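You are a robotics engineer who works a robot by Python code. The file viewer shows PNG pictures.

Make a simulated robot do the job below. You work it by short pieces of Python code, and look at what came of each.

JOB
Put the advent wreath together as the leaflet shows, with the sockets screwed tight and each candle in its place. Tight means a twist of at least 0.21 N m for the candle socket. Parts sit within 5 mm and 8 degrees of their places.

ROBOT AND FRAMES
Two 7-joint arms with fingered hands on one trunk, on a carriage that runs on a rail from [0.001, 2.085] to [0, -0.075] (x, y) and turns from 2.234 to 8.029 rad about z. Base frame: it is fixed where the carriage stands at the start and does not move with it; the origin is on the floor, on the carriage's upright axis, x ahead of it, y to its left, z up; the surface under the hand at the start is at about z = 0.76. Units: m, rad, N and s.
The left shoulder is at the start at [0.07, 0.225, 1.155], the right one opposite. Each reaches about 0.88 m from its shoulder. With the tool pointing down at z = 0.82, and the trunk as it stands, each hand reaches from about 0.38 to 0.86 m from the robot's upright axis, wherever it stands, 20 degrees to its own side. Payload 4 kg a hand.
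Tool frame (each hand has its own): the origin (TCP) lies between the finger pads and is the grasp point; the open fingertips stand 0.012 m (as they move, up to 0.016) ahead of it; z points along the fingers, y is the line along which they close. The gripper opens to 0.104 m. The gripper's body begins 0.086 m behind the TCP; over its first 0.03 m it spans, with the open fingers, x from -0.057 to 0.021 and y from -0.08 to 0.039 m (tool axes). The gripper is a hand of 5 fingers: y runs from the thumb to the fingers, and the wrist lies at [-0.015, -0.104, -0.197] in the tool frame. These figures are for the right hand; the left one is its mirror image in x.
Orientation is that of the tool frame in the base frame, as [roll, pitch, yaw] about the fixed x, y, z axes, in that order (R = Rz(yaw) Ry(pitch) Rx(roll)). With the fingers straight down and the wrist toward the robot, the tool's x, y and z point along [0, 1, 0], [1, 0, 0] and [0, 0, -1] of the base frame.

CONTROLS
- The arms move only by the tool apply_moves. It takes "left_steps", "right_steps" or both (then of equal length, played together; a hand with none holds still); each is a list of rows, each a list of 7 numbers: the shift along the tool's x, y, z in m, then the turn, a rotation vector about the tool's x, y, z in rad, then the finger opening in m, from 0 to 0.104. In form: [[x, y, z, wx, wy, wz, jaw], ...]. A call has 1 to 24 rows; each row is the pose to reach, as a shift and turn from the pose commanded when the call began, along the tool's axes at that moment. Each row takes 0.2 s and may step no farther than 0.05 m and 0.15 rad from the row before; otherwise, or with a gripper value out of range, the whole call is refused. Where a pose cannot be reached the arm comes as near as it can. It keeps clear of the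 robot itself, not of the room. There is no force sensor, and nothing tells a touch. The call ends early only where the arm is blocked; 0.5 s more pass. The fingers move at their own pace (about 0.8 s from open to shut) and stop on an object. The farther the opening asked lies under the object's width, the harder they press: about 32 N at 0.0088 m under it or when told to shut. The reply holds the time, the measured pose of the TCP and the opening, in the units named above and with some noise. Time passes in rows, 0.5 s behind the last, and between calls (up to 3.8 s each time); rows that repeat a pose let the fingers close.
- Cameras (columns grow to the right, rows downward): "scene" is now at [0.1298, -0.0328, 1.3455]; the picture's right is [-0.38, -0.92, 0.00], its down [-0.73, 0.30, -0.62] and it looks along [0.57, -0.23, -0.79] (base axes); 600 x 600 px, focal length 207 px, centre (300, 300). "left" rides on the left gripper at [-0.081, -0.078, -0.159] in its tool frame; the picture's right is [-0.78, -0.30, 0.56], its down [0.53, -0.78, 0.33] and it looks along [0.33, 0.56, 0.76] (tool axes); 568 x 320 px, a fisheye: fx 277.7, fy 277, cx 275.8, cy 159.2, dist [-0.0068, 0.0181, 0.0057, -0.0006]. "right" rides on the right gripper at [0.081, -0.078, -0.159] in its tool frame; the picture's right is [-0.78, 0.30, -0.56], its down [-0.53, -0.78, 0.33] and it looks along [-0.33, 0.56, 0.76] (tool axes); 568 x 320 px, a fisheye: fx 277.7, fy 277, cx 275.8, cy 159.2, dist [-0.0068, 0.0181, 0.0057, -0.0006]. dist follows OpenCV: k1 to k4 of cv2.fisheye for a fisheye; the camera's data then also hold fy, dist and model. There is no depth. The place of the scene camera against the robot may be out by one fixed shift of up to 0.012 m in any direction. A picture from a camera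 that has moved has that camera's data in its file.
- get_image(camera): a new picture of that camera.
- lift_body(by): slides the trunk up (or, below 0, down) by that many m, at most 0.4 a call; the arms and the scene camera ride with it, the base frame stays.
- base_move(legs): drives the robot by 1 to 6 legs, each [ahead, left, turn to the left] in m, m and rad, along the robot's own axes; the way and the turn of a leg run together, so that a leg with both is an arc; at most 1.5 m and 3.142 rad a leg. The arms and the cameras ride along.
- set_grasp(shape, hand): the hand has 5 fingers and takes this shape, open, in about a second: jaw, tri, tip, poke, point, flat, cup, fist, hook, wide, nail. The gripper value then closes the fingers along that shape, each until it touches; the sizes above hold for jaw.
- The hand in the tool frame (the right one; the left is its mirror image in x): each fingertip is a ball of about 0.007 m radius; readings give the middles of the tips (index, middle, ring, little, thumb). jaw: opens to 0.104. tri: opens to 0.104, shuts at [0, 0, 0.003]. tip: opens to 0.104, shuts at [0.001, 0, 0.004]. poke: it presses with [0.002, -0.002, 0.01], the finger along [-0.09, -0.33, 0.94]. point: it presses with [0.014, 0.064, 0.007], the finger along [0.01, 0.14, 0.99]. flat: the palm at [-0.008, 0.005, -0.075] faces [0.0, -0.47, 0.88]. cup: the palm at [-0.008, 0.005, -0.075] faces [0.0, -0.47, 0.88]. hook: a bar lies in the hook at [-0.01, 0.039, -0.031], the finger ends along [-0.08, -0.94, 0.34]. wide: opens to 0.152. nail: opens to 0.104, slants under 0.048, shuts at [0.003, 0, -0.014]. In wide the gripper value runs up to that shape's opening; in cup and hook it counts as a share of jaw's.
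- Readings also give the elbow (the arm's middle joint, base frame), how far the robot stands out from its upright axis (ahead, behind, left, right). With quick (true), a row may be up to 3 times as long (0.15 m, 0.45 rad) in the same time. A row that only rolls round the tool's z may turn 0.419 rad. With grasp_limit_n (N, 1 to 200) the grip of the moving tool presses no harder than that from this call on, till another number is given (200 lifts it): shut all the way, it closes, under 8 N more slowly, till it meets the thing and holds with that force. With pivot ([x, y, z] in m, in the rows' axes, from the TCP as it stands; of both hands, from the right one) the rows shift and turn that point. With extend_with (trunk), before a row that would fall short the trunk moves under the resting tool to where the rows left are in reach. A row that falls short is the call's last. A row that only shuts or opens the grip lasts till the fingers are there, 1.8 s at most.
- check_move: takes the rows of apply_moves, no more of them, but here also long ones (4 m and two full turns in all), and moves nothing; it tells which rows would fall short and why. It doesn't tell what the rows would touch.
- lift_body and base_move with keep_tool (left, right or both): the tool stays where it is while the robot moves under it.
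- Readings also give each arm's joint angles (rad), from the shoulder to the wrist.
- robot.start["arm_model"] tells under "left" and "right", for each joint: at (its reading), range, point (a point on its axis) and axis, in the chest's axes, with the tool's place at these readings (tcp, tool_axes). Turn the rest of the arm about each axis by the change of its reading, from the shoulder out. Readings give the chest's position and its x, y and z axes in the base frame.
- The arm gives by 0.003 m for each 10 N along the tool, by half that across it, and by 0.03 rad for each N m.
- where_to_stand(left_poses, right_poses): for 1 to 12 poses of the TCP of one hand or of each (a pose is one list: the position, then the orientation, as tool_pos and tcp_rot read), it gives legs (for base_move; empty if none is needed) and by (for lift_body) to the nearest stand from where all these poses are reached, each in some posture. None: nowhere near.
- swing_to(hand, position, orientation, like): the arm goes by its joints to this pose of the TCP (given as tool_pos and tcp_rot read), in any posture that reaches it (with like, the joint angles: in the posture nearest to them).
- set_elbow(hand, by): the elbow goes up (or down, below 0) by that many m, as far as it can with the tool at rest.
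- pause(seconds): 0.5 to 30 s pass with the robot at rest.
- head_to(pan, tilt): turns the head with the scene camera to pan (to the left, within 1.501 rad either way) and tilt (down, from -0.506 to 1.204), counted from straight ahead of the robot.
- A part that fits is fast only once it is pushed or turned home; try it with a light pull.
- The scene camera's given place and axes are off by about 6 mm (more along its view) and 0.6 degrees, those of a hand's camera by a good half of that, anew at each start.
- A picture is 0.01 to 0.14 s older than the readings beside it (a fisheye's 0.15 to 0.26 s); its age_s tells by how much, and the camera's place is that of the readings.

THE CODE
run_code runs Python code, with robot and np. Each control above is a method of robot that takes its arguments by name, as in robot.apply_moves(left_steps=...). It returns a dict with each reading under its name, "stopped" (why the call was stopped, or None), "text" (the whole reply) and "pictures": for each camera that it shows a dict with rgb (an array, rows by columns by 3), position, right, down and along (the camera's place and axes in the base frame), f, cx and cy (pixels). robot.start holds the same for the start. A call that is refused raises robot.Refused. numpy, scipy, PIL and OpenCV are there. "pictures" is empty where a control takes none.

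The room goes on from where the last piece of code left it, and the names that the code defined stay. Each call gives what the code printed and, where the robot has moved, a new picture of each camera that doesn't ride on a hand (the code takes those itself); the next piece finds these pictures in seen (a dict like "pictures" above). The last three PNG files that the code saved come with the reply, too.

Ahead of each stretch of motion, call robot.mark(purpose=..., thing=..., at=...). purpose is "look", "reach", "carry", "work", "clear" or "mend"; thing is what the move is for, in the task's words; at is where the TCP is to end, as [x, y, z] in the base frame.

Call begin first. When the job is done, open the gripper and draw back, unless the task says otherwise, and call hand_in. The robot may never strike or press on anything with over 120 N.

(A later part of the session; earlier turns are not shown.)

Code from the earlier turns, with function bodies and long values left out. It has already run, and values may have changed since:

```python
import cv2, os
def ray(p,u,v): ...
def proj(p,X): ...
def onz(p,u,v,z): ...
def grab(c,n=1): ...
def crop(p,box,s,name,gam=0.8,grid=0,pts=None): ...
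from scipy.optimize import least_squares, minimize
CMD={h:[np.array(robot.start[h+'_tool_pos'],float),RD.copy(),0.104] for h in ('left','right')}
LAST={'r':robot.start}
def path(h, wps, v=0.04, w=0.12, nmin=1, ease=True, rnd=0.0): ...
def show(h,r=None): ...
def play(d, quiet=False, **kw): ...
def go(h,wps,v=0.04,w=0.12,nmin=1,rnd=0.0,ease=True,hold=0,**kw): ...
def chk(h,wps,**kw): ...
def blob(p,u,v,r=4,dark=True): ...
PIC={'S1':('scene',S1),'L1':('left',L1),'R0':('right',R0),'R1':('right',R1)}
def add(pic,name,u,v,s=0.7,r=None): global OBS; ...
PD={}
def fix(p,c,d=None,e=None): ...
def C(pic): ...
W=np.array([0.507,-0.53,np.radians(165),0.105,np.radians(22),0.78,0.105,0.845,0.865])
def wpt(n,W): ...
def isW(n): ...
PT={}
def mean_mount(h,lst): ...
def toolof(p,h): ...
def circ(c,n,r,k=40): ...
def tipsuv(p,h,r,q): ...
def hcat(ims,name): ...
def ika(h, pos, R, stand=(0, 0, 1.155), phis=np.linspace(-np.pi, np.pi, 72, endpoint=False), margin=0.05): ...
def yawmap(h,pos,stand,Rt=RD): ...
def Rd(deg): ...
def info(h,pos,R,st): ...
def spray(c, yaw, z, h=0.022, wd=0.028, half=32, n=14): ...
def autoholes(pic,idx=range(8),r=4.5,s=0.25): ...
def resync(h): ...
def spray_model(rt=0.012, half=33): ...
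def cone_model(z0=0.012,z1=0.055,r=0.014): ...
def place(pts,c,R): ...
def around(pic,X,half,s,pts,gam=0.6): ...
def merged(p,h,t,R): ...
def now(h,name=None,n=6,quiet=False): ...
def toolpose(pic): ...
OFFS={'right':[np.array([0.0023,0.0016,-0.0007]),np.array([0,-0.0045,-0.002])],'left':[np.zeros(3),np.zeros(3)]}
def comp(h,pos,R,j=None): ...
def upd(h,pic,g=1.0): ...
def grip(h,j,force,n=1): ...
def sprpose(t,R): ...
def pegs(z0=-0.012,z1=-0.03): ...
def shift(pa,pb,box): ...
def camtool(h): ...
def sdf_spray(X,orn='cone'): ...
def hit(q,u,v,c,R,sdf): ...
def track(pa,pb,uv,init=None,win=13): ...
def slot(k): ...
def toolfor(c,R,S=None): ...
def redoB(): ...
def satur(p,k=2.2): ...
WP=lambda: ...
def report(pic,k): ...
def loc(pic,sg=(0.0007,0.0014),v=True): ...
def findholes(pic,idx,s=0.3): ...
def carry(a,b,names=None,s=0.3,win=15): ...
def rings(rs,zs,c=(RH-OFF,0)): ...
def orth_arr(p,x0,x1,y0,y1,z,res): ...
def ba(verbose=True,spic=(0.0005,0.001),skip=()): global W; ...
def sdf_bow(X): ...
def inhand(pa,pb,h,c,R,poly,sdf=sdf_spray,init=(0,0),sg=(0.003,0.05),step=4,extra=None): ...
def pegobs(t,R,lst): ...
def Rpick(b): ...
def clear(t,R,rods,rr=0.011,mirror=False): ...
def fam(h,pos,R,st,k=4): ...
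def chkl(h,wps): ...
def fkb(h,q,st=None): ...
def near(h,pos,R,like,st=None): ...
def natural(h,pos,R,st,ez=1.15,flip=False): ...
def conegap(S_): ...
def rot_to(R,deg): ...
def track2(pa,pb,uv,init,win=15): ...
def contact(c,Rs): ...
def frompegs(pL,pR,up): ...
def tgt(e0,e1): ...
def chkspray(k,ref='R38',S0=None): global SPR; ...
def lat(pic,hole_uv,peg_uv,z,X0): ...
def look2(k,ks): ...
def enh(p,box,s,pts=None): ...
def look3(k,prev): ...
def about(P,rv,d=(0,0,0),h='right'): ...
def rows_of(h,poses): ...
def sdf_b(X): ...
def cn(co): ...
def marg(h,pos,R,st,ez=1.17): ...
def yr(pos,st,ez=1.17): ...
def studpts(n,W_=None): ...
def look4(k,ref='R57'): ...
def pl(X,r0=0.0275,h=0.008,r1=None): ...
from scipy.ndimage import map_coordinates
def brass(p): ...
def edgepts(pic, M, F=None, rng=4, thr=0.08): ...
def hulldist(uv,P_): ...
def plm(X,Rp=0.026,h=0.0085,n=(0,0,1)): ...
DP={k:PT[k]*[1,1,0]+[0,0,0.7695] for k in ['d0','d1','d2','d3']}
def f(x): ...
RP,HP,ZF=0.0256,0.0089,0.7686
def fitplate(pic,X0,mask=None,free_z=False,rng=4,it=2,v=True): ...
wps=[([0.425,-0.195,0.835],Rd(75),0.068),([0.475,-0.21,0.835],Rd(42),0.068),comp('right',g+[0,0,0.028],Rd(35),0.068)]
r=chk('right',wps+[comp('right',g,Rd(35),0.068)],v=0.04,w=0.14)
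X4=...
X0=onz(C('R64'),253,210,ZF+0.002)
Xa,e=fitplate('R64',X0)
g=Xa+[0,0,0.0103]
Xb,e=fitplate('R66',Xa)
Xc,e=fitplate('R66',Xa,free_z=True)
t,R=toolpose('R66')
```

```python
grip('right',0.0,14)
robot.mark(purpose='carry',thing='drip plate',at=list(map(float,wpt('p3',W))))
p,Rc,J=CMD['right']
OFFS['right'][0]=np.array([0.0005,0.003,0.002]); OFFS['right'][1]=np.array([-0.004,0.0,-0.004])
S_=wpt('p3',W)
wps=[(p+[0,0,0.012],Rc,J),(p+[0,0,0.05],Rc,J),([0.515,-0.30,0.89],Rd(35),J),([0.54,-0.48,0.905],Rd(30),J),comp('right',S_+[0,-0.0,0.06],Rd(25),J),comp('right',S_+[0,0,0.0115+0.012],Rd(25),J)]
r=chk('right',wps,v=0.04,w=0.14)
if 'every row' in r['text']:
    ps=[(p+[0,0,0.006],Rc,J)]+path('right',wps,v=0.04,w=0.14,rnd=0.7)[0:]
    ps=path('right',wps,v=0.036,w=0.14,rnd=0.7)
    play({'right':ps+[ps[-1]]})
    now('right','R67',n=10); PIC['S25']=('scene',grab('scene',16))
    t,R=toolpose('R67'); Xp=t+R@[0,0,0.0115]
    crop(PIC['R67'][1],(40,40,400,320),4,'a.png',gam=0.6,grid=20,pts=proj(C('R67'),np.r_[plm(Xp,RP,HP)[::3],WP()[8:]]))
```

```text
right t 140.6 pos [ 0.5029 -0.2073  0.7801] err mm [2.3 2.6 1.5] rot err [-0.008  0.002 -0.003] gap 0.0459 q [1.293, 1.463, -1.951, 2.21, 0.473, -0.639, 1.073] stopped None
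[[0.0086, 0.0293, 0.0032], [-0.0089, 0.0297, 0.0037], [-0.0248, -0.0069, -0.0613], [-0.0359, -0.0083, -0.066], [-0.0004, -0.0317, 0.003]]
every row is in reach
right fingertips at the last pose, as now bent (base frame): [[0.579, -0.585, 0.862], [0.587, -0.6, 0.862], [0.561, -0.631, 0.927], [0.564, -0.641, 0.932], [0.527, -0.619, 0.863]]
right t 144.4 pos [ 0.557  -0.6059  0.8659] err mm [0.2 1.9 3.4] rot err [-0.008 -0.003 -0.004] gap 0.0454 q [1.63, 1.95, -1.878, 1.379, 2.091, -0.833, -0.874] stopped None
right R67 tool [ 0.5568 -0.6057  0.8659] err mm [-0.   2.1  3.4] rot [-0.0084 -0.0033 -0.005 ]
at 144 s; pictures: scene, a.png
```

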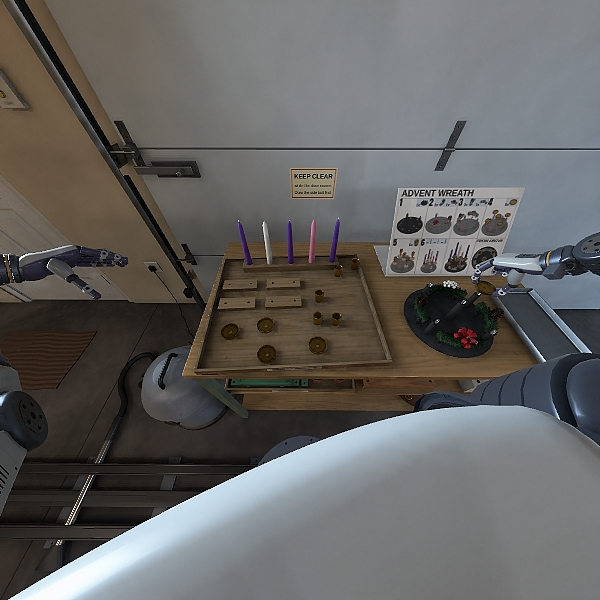

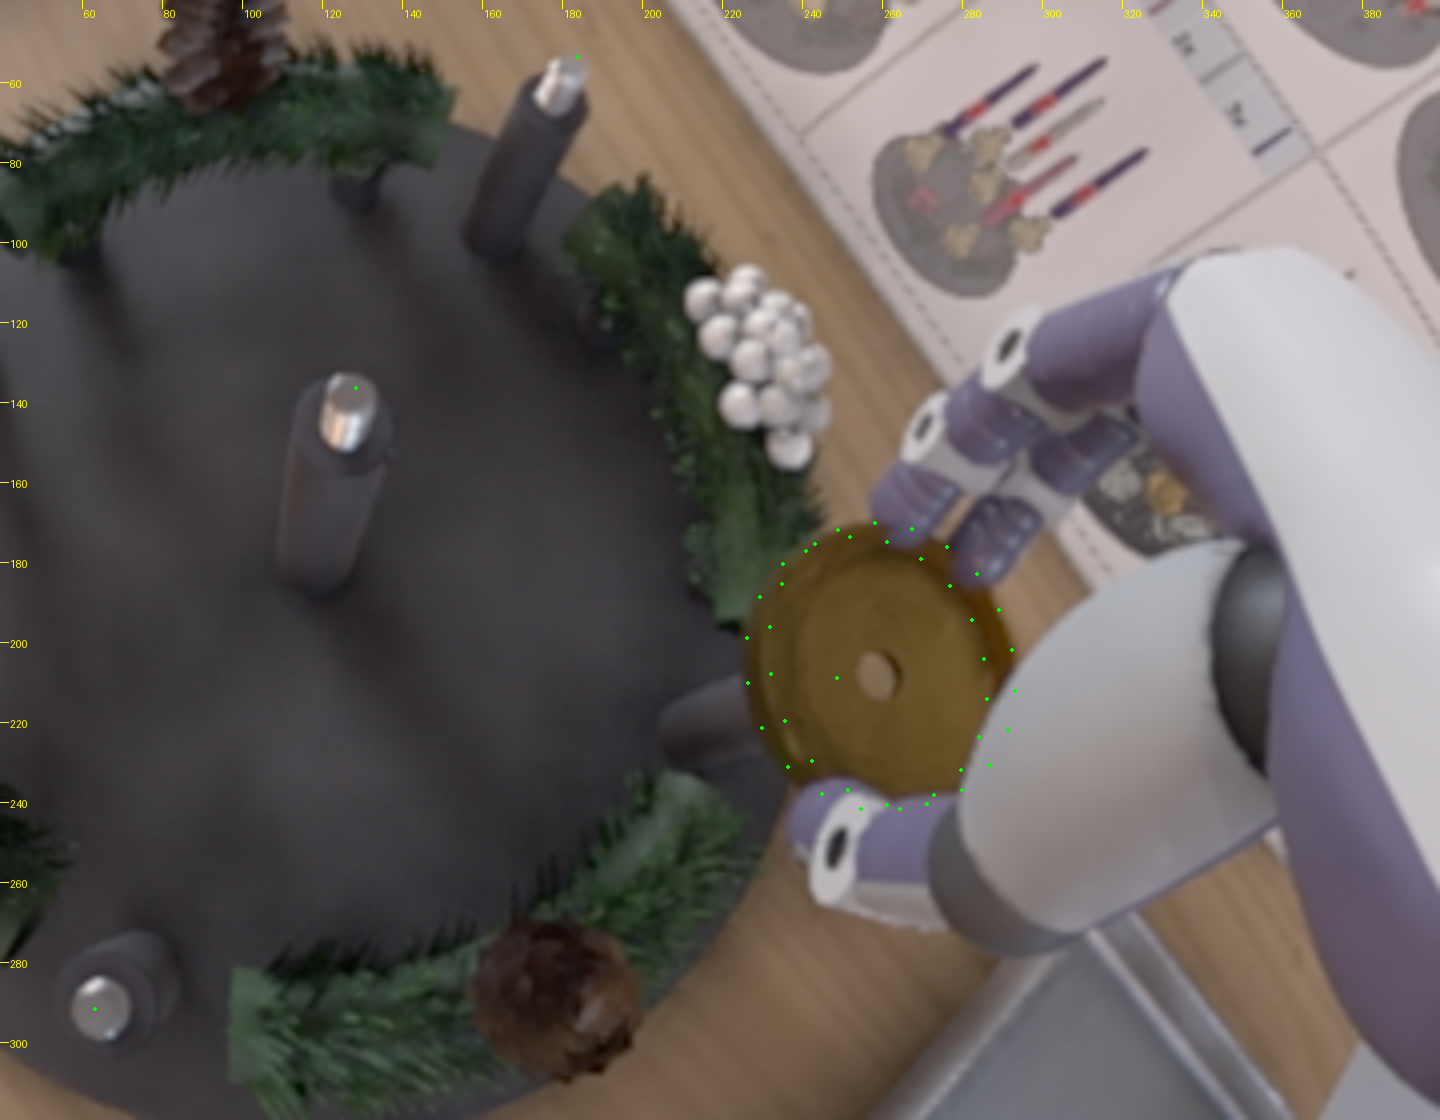

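```python
def studs(pic,names,extra=(),f='a.png',s=12):
    ims=[around(pic,wpt(n_,W)-[0,0,0.004],16,s,np.r_[circ(wpt(n_,W),[0,0,1],0.0037,12),[wpt(n_,W)]],gam=0.6) for n_ in names]
    hcat(ims+list(extra),f); print({n_:proj(C(pic),wpt(n_,W)).round(1).tolist() for n_ in names})
studs('R67',['p0','pc','p2'],[crop(PIC['R67'][1],(243,192,275,224),12,None,gam=0.6,grid=10)])
```

```text
{'p0': [183.7, 53.8], 'pc': [128.4, 136.4], 'p2': [63.3, 291.7]}
at 144 s; pictures: a.png
```

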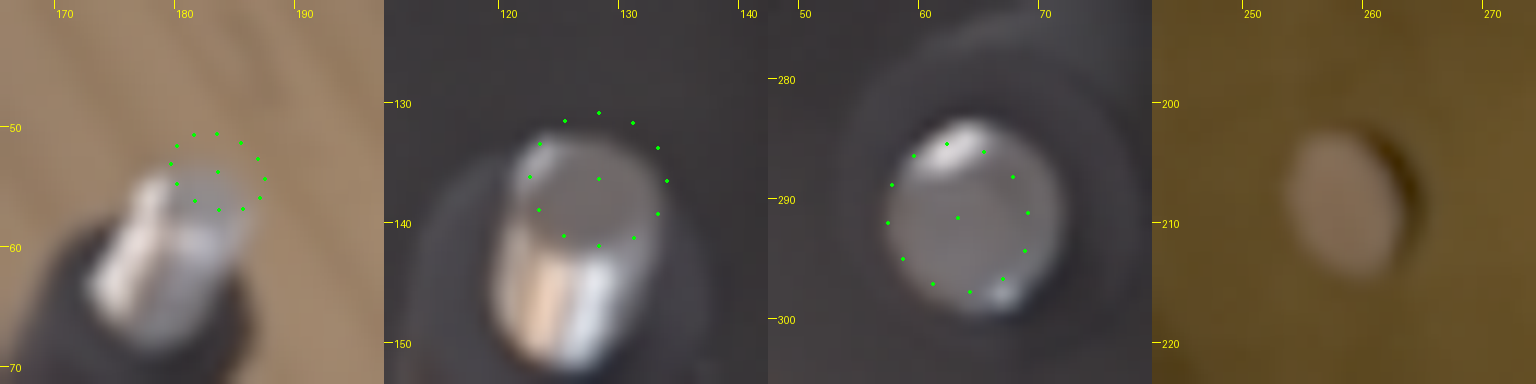

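```python
add('R67','p0',182.6,55.7,0.4); add('R67','pc',127.6,137.8,0.3); add('R67','p2',63.7,292.2,0.4); ba(1); print(PD['R67']*1000)
def holetop(pic,X,half=9):
    # centre of the upper opening of the plate's hole: edge of the flat brass floor
    p=PIC[pic][1]; a=np.asarray(p['rgb'],float); u0,v0=X
    ring=np.array([[u0+10*np.cos(t_),v0+10*np.sin(t_)] for t_ in np.linspace(0,6.28,24,endpoint=False)])
    pts=[]
    for t_ in np.linspace(0,2*np.pi,36,endpoint=False):
        rs=np.arange(2,half+1.01,0.25); P_=np.c_[u0+rs*np.cos(t_),v0+rs*np.sin(t_)]
        col=np.stack([map_coordinates(a[...,k],[P_[:,1],P_[:,0]],order=1) for k in range(3)],1); ref=col[-4:].mean(0)
        d=np.linalg.norm(col-ref,axis=1); 
        # first peak from the outside
        j=len(d)-1
        while j>0 and d[j]<8: j-=1
        k=j
        while k>0 and d[k-1]>=d[k]: k-=1
        if d[k]<10: continue
        m=k
        while m<len(d)-1 and d[m]>d[k]/2: m+=1
        pts.append(P_[m]-(P_[m]-P_[m-1])*(d[k]/2-d[m])/(d[m-1]-d[m]+1e-9))
    pts=np.array(pts); (cx,cy),ax,an=cv2.fitEllipse(pts.astype(np.float32)); return np.array([cx,cy]),np.round(ax,1),len(pts)
print(holetop('R67',(259.3,207.8)),holetop('R66',(260.3,206.5)))
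qt=camtool('right')
def intool(uv,z):
    d=ray(qt,*uv); return qt['position']+d*(z-qt['position'][2])/d[2]
print(intool(holetop('R66',(260.3,206.5))[0],0.0115-0.0022),intool(holetop('R66',(260.3,206.5))[0],0.0115-0.0012))
t,R=toolpose('R67'); Xp=t+R@[0,0,0.0115]; X1,e=fitplate('R67',Xp,free_z=True); print(R.T@(X1-t))
around('R67',X1,45,8,np.r_[plm(X1,RP,HP)[::2]]).save('a.png')
```

```text
cost 204.3 nobs 394
scene [ -1.2   4.3   9.   -4.7  -7.9 -14.8] sd [1.5 2.1 1.1 2.9 2.  1.2]
left [ 2.   4.2  5.9 -3.9  4.1  5.5] sd [1.  1.2 1.1 2.2 2.1 1.6]
right [ 4.4  2.6  0.6 -6.   2.8 -4.7] sd [0.5 0.3 0.5 0.8 0.8 0.7]
W [ 0.5046 -0.5177  2.9003  0.102   0.3841  0.7808  0.1018  0.8409  0.8611] deg [166.1768  22.0069] sd [0.2 0.2 0.9 0.1 0.5 0.7 0.1 0.7 0.7]
big [('R57', 'p3', array([-0.3, -0.9]), 0.4)]
[ 0.6228 -0.6869 -0.4769  0.4336  0.3191  0.577 ]
(array([259.8072, 208.2607]), array([11.1, 12.1]), 35) (array([260.6537, 206.3847]), array([10.2, 11.9]), 36)
[-0.0007  0.0006  0.0093] [-0.0012  0.0011  0.0103]
R67 plate [ 0.5542 -0.6053  0.8593] n 30 med 0.43
[ 0.0014 -0.0028  0.0076]
at 144 s; pictures: a.png
```

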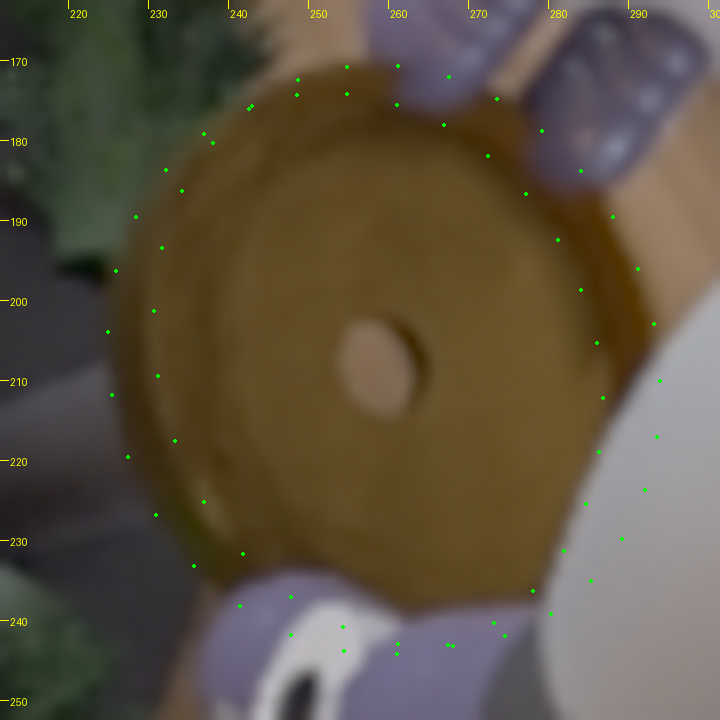

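```python
ZB=0.0114
HOLE=intool(holetop('R67',(259.3,207.8))[0],ZB-0.003)+[0,0,0.003]; print(HOLE)
def poff(pic,n_):
    t,R=toolpose(pic); d=(t+R@HOLE-wpt(n_,W))*1000; print(pic,'hole - stud top (mm)',d.round(1)); return d
poff('R67','p3'); upd('right','R67'); OFFS['right'][0][2]-=0.001
def ptgt(n_,dz,yaw,d=(0,0)):
    R=Rd(yaw); return comp('right',wpt(n_,W)+[d[0],d[1],dz]-R@HOLE,R,J)
go('right',[ptgt('p3',0.002,25)],v=0.006,hold=1)
now('right','R68',n=10); carry('R67','R68',win=21); loc('R68'); poff('R68','p3')
studs('R68',['p0','pc','p2'],[crop(PIC['R68'][1],(243,192,275,224),12,None,gam=0.6,grid=10,pts=proj(C('R68'),np.r_[circ(wpt('p3',W),[0,0,1],0.004,12),[wpt('p3',W)]]))])
```

```text
[-0.0002 -0.0014  0.0114]
R67 hole - stud top (mm) [-1.1 -1.5 14.6]
offs [0.4 2.4 4.4] [-0.0079 -0.0038 -0.0053]
right t 145.4 pos [ 0.5587 -0.6046  0.8547] err mm [0.7 1.7 3.7] rot err [-0.006 -0.006 -0.007] gap 0.0454 q [1.644, 1.937, -1.922, 1.367, 2.121, -0.806, -0.897] stopped None
right R68 tool [ 0.5587 -0.6039  0.8548] err mm [0.6 2.4 3.9] rot [-0.0051 -0.0068 -0.0068]
R68 PD [-0.6  0.  -0.4  0.3  0.2  1.3] res [[0.3, -0.4], [-0.1, 0.6], [-0.1, -0.2]]
R68 hole - stud top (mm) [-0.3  0.5  2.5]
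{'p0': [187.4, 49.2], 'pc': [130.2, 133.5], 'p2': [61.9, 298.7]}
at 145 s; pictures: scene, a.png
```

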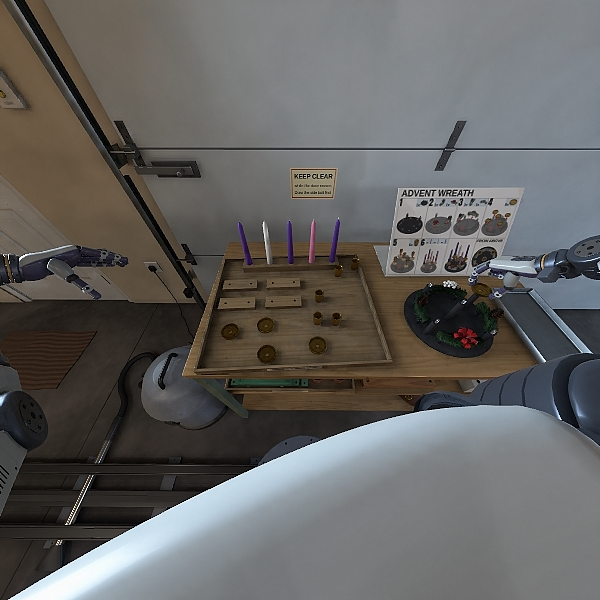

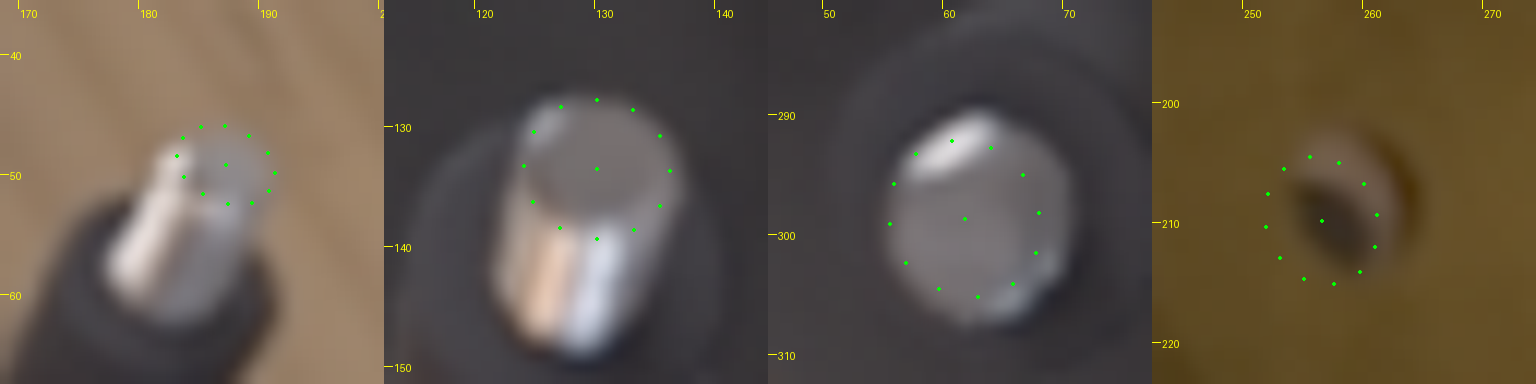

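```python
p,Rc,_=CMD['right']; d=np.array([-0.0002,-0.0007,0])
play({'right':[(p+d+[0,0,-0.001],Rc,J),(p+d+[0,0,-0.0035],Rc,J),(p+d+[0,0,-0.006],Rc,J),(p+d+[0,0,-0.006],Rc,J)]})
def lookp(k,ref,n_):
    now('right',k,n=10); carry(ref,k,win=21); loc(k); poff(k,n_)
    hcat([crop(PIC[x][1],(220,165,300,245),8,None,gam=0.6,grid=10,pts=proj(C(x),np.r_[circ(wpt(n_,W),[0,0,1],0.004,12),[wpt(n_,W)]])) for x in (ref,k)],'a.png')
lookp('R69','R68','p3')
```

```text
right t 146.3 pos [ 0.5576 -0.6044  0.8495] err mm [-0.2  2.6  4.5] rot err [-0.006 -0.006 -0.007] gap 0.0454 q [1.651, 1.936, -1.944, 1.36, 2.133, -0.796, -0.913] stopped None
right R69 tool [ 0.5572 -0.6039  0.849 ] err mm [-0.7  3.1  4.1] rot [-0.0059 -0.0051 -0.0066]
R69 PD [ 0.8  0.5 -0.4  0.   1.   1.3] res [[0.3, -0.5], [0.1, 0.7], [-0.2, -0.1]]
R69 hole - stud top (mm) [-1.2 -0.8 -2.7]
at 146 s; pictures: scene, a.png
```

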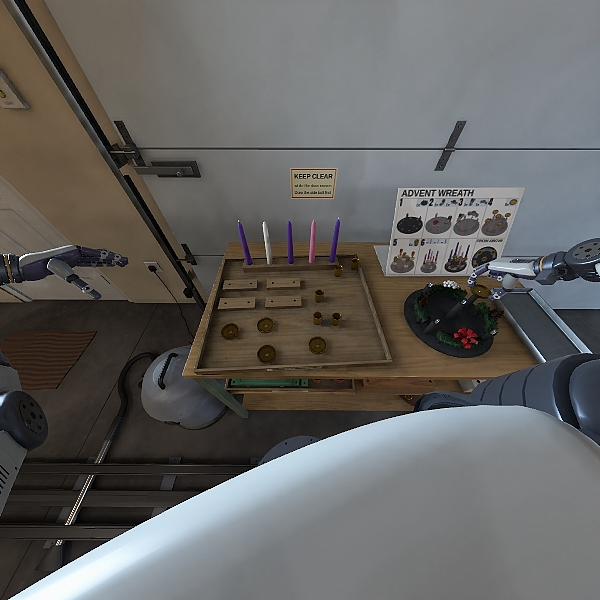

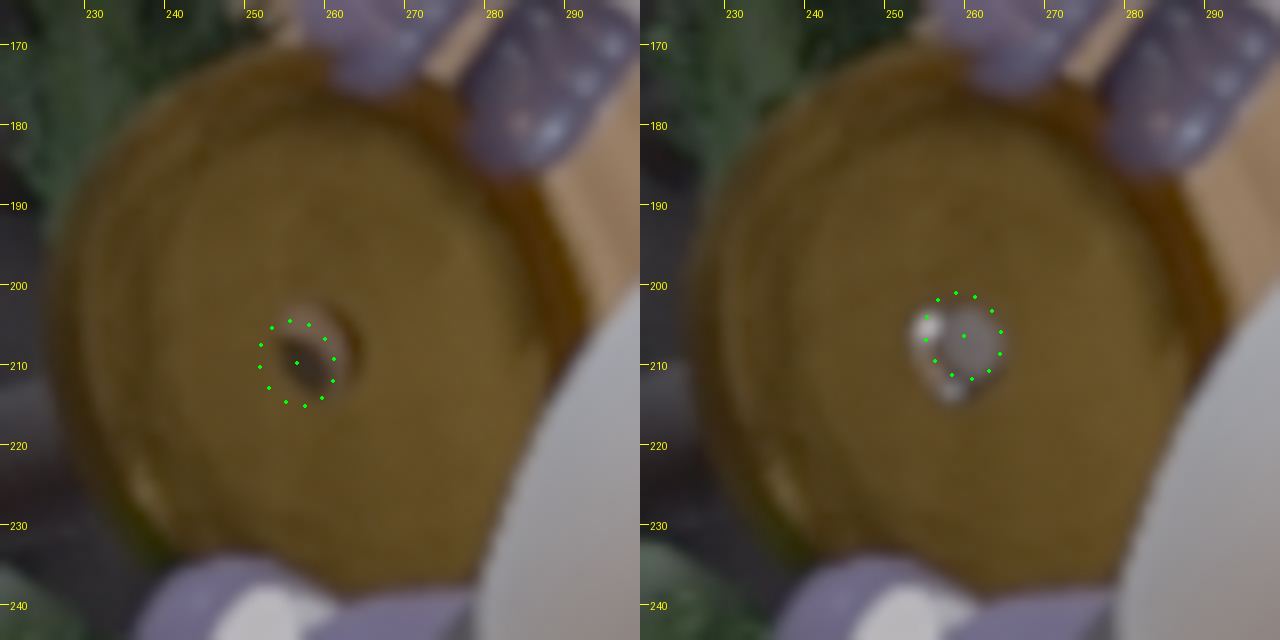

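```python
p,Rc,_=CMD['right']; d=np.array([0.0003,0.0002,0])
play({'right':[(p+d+[0,0,-0.004],Rc,J),(p+d+[0,0,-0.008],Rc,J),(p+d+[0,0,-0.0105],Rc,J),(p+d+[0,0,-0.0105],Rc,J)]})
lookp('R70','R69','p3')
```

```text
right t 147.2 pos [ 0.5588 -0.6041  0.8397] err mm [0.7 2.7 5.2] rot err [-0.005 -0.008 -0.007] gap 0.0454 q [1.663, 1.923, -1.984, 1.346, 2.155, -0.773, -0.935] stopped None
right R70 tool [ 0.5585 -0.6036  0.84  ] err mm [0.4 3.2 5.5] rot [-0.0046 -0.007  -0.0081]
R70 PD [ 0.2  0.7 -0.1 -0.   1.   1.6] res [[0.4, -0.5], [-0.0, 1.1], [-0.2, -0.2]]
R70 hole - stud top (mm) [ -0.1  -0.4 -12.4]
at 147 s; pictures: scene, a.png
```

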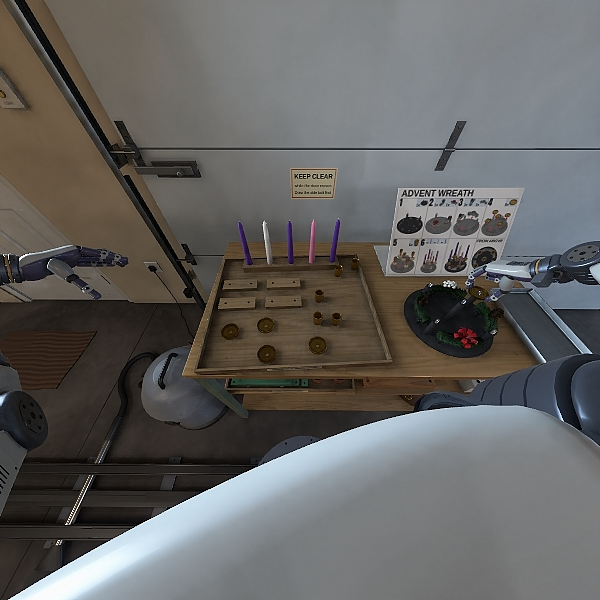

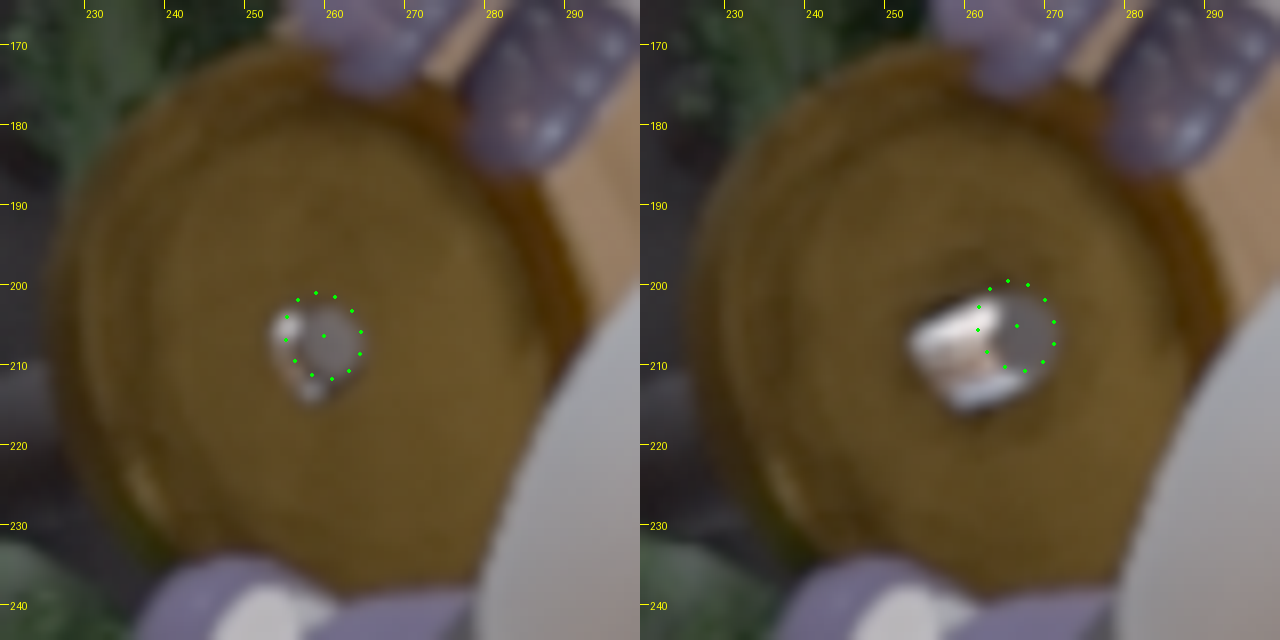

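```python
add('R70','p3',267.2,206.2,0.5)
DP['d3']=np.array([0.4051,-0.0945,ZF])
def release_to(thing,next_thing,wps,jaw,rise,at,v=0.042):
    p,Rc,_=CMD['right']
    robot.mark(purpose='clear',thing=thing,at=list(map(float,p+[0,0,rise])))
    play({'right':[(p+[0,0,0.001],Rc,jaw)]},quiet=True)
    wp=[(p+[0,0,rise],Rc,jaw)]+wps
    r=chk('right',wp,v=0.04,w=0.14)
    if 'every row' not in r['text']: return False
    ps=path('right',wp,v=v,w=0.145,rnd=0.7)
    robot.mark(purpose='reach',thing=next_thing,at=list(map(float,at)))
    play({'right':ps+[ps[-1]]}); return True
OFFS['right'][0]=np.array([0.001,0.0028,0.002]); OFFS['right'][1]=np.array([-0.004,0.002,-0.004])
g=DP['d3']+[0,0,0.0103]
ok_=release_to('drip plate','drip plate',[([0.48,-0.40,0.915],Rd(50),0.068),([0.42,-0.16,0.87],Rd(80),0.068),comp('right',g+[0,0,0.06],Rd(85),0.068),comp('right',g+[0,0,0.028],Rd(85),0.068)],0.066,0.06,g)
now('right','R71',n=8); Xa,e=fitplate('R71',DP['d3']); PIC['S26']=('scene',grab('scene',16))
hcat([crop(PIC['R71'][1],(140,0,400,320),2,None,gam=0.65,grid=20,pts=e),crop(PIC['S26'][1],(200,240,520,380),4,None,gam=0.7)],'a.png')
```

```text
every row is in reach
right fingertips at the last pose, as now bent (base frame): [[0.4, -0.054, 0.802], [0.418, -0.055, 0.802], [0.43, -0.103, 0.863], [0.441, -0.105, 0.869], [0.402, -0.135, 0.803]]
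right t 152.8 pos [ 0.4068 -0.0944  0.8062] err mm [2.7 2.9 1.3] rot err [-0.006  0.001 -0.005] gap 0.0671 q [1.314, 1.253, -1.881, 2.293, 1.089, -0.579, 0.049] stopped None
right R71 tool [ 0.4057 -0.0937  0.8063] err mm [1.6 3.6 1.4] rot [-0.0073  0.0013 -0.0051]
R71 plate [ 0.4047 -0.0945  0.7686] n 44 med 0.46
at 153 s; pictures: scene, a.png
```

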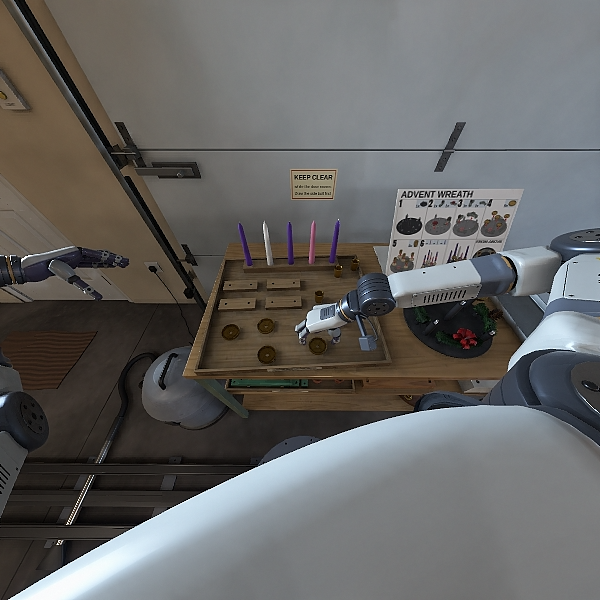

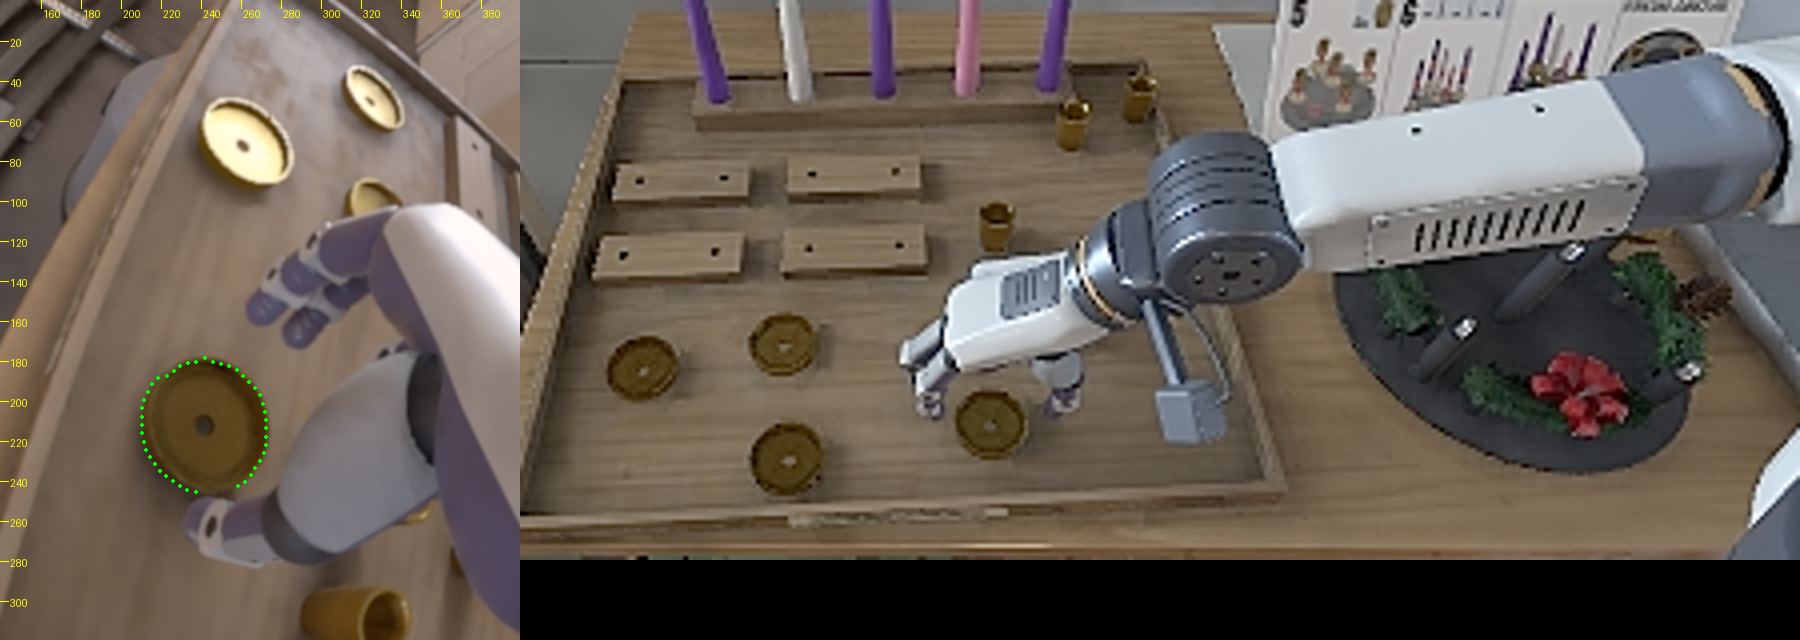

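```python
CNT=[72]
def nm(): CNT[0]+=1; return 'R%d'%(CNT[0]-1)
def pickplate(pic,Xa,yaw):
    global ZB
    upd('right',pic); g=Xa+[0,0,0.0103]; Rg_=Rd(yaw); g=g+Rg_@[0,0.001,0]
    go('right',[comp('right',g+[0,0,0.014],Rg_,0.068),comp('right',g,Rg_,0.066)],v=0.012,hold=1,quiet=True)
    k=nm(); now('right',k,n=6); Xb,e=fitplate(k,Xa); Xc,e=fitplate(k,Xa,free_z=True)
    t,R=toolpose(k); a,b=R.T@(Xb-t),R.T@(Xc-t); print('plate in tool',a,b)
    if np.abs(a[:2]).max()>0.004 or not 0.009<a[2]<0.0135: print('CHECK'); around(k,Xb,70,6,plm(Xb,RP,HP)[::2]).save('a.png'); return False
    ZB=0.5*0.0114+0.5*a[2]
    grip('right',0.0,14); return True
def carryplate(n_,mids,yaw,dz=0.0045):
    global HOLE,J
    S_=wpt(n_,W); robot.mark(purpose='carry',thing='drip plate',at=list(map(float,S_)))
    p,Rc,J=CMD['right']; HOLE=np.array([-0.0002,-0.0014,ZB])
    OFFS['right'][0]=np.array([0.0005,0.0025,0.0032]); OFFS['right'][1]=np.array([-0.005,-0.003,-0.005])
    wps=[(p+[0,0,0.05],Rc,J)]+[(a,Rd(b),J) for a,b in mids]+[ptgt(n_,0.05,yaw),ptgt(n_,dz,yaw)]
    r=chk('right',wps,v=0.04,w=0.14)
    if 'every row' not in r['text']: return None
    ps=path('right',wps,v=0.036,w=0.14,rnd=0.7); play({'right':ps+[ps[-1]]})
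    k=nm(); now('right',k,n=10)
    vis=[m for m in ['p0','p1','p2','p3','pc'] if m!=n_ and 8<proj(C(k),wpt(m,W))[0]<400 and 8<proj(C(k),wpt(m,W))[1]<312]
    uv,ax,nn=holetop(k,(259.8,208.2)); print('hole',uv,ax,nn)
    HOLE=intool(uv,ZB-0.003)+[0,0,0.003]; print(HOLE); poff(k,n_)
    studs(k,vis,[crop(PIC[k][1],(243,192,275,224),12,None,gam=0.6,grid=10,pts=np.r_[proj(C(k),np.r_[circ(wpt(n_,W),[0,0,1],0.004,12),[wpt(n_,W)]]),[uv]])])
    crop(PIC[k][1],(0,0,400,320),2,'b.png',gam=0.6,grid=20)
    return k
if pickplate('R71',Xa,85): k=carryplate('p2',[([0.41,-0.22,0.885],70),([0.415,-0.45,0.905],45)],35)
```

```text
offs [1.6 3.6 1.4] [-0.0073  0.0013 -0.0051]
right R72 tool [ 0.4048 -0.0928  0.7794] err mm [1.6 4.3 1.9] rot [-0.0008 -0.0002 -0.0065]
R72 plate [ 0.4023 -0.0954  0.7686] n 37 med 0.38
R72 plate [ 0.4031 -0.0943  0.766 ] n 37 med 0.19
plate in tool [ 0.0022 -0.0029  0.0108] [ 0.0015 -0.0017  0.0134]
right t 154.4 pos [ 0.4044 -0.0945  0.7797] err mm [1.2 2.6 2.2] rot err [-0.006 -0.001 -0.007] gap 0.0531 q [1.244, 1.225, -1.892, 2.246, 1.009, -0.522, 0.077] stopped None
[[0.0093, 0.0324, 0.0034], [-0.0097, 0.0315, 0.0043], [-0.0246, -0.0073, -0.0547], [-0.0374, -0.008, -0.0626], [0.0005, -0.0357, 0.0035]]
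every row is in reach
right fingertips at the last pose, as now bent (base frame): [[0.439, -0.543, 0.853], [0.449, -0.558, 0.853], [0.427, -0.593, 0.912], [0.433, -0.604, 0.919], [0.389, -0.589, 0.854]]
right t 158.6 pos [ 0.4178 -0.5684  0.8575] err mm [-0.3  3.5  4.2] rot err [-0.002 -0.002 -0.003] gap 0.0436 q [1.648, 2.328, -1.892, 1.751, 2.04, -0.92, -1.051] stopped None
right R73 tool [ 0.4181 -0.568   0.8566] err mm [-0.   3.9  3.2] rot [-0.0023  0.0001 -0.003 ]
hole [260.5902 209.5704] [10.1 11.9] 36
[-0.001  -0.0021  0.0111]
R73 hole - stud top (mm) [-0.7  0.4  4.5]
{'p0': [322.9, 66.7], 'p1': [213.7, 51.3], 'p3': [365.6, 180.4], 'pc': [312.0, 111.2]}
at 159 s; pictures: scene, a.png, b.png
```

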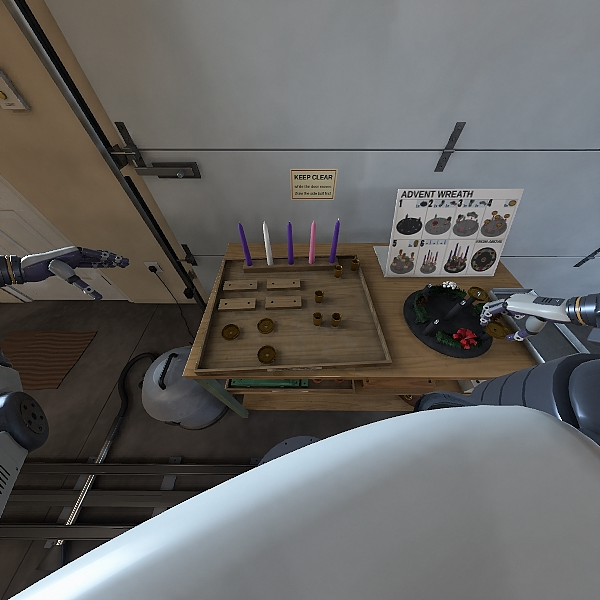

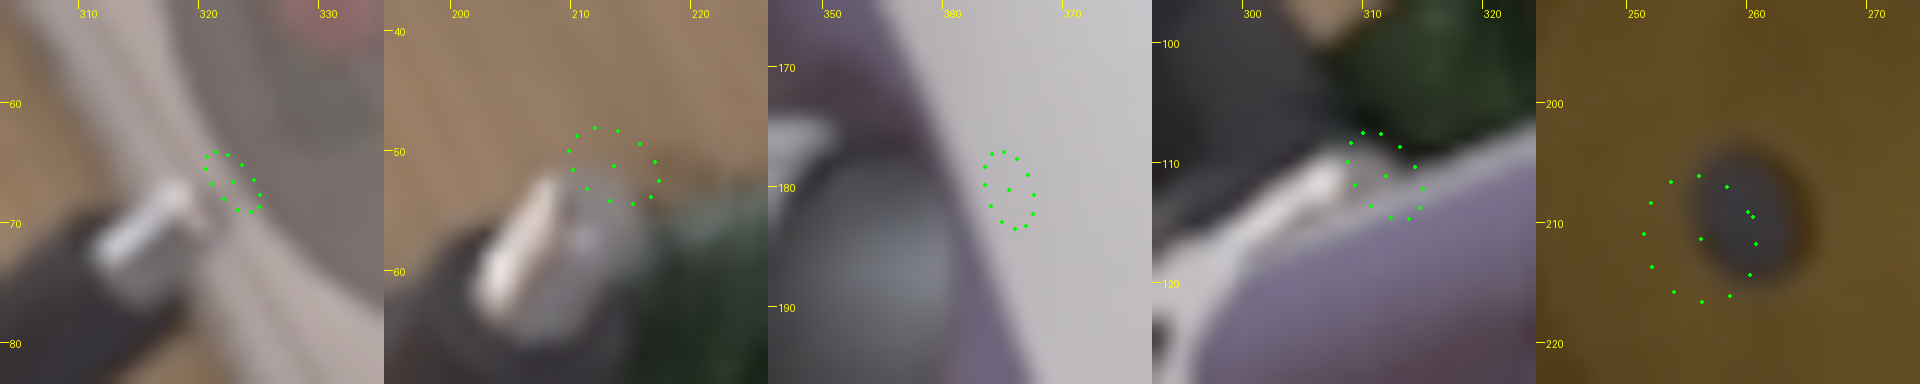

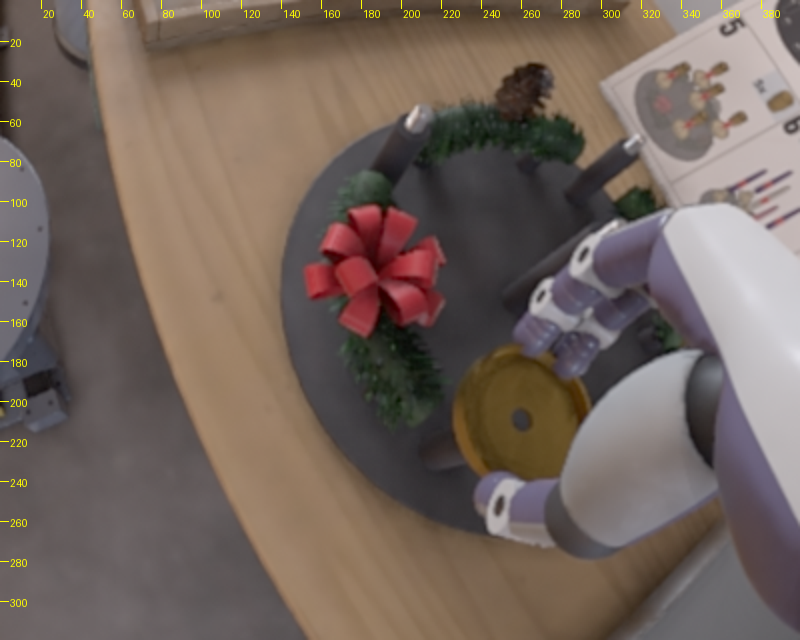

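```python
add('R73','p1',211.8,54.5,0.5); add('R73','p0',320.0,68.5,0.6); add('R73','pc',310.3,112.5,0.7)
loc('R73',sg=(0.0015,0.003)); poff('R73','p2')
ZPL=0.768
def postm(n_,r=0.0085): 
    X=wpt(n_,W); return np.r_[circ(np.r_[X[:2],ZPL],[0,0,1],r,20)]
Mo=np.r_[postm('p2'),postm('pc'),postm('p0'),circ(np.r_[W[:2],ZPL],[0,0,1],0.14,90),[PT['lf3']]]
crop(PIC['R73'][1],(130,20,340,280),5,'a.png',gam=0.55,grid=10,pts=proj(C('R73'),Mo))
hcat([crop(PIC[x][1],(220,160,305,255),7,None,gam=0.6,grid=10) for x in ('R68','R73')],'b.png')
print(LAST['r']['right_fingertips'])
PIC['S27']=('scene',grab('scene',16)); crop(PIC['S27'][1],(460,280,540,360),10,'c.png',gam=0.6,grid=10)
```

```text
R73 PD [ 1.3 -1.3 -1.6  1.9  2.   2.8] res [[0.0, -0.5], [0.9, -0.1], [-0.6, 0.7]]
R73 hole - stud top (mm) [-0.1  1.   7.1]
[[0.0096, 0.0267, 0.0034], [-0.0087, 0.0271, 0.0043], [-0.0245, -0.0045, -0.0647], [-0.0369, -0.0053, -0.071], [-0.0013, -0.0322, 0.0031]]
at 159 s; pictures: a.png, b.png, c.png
```

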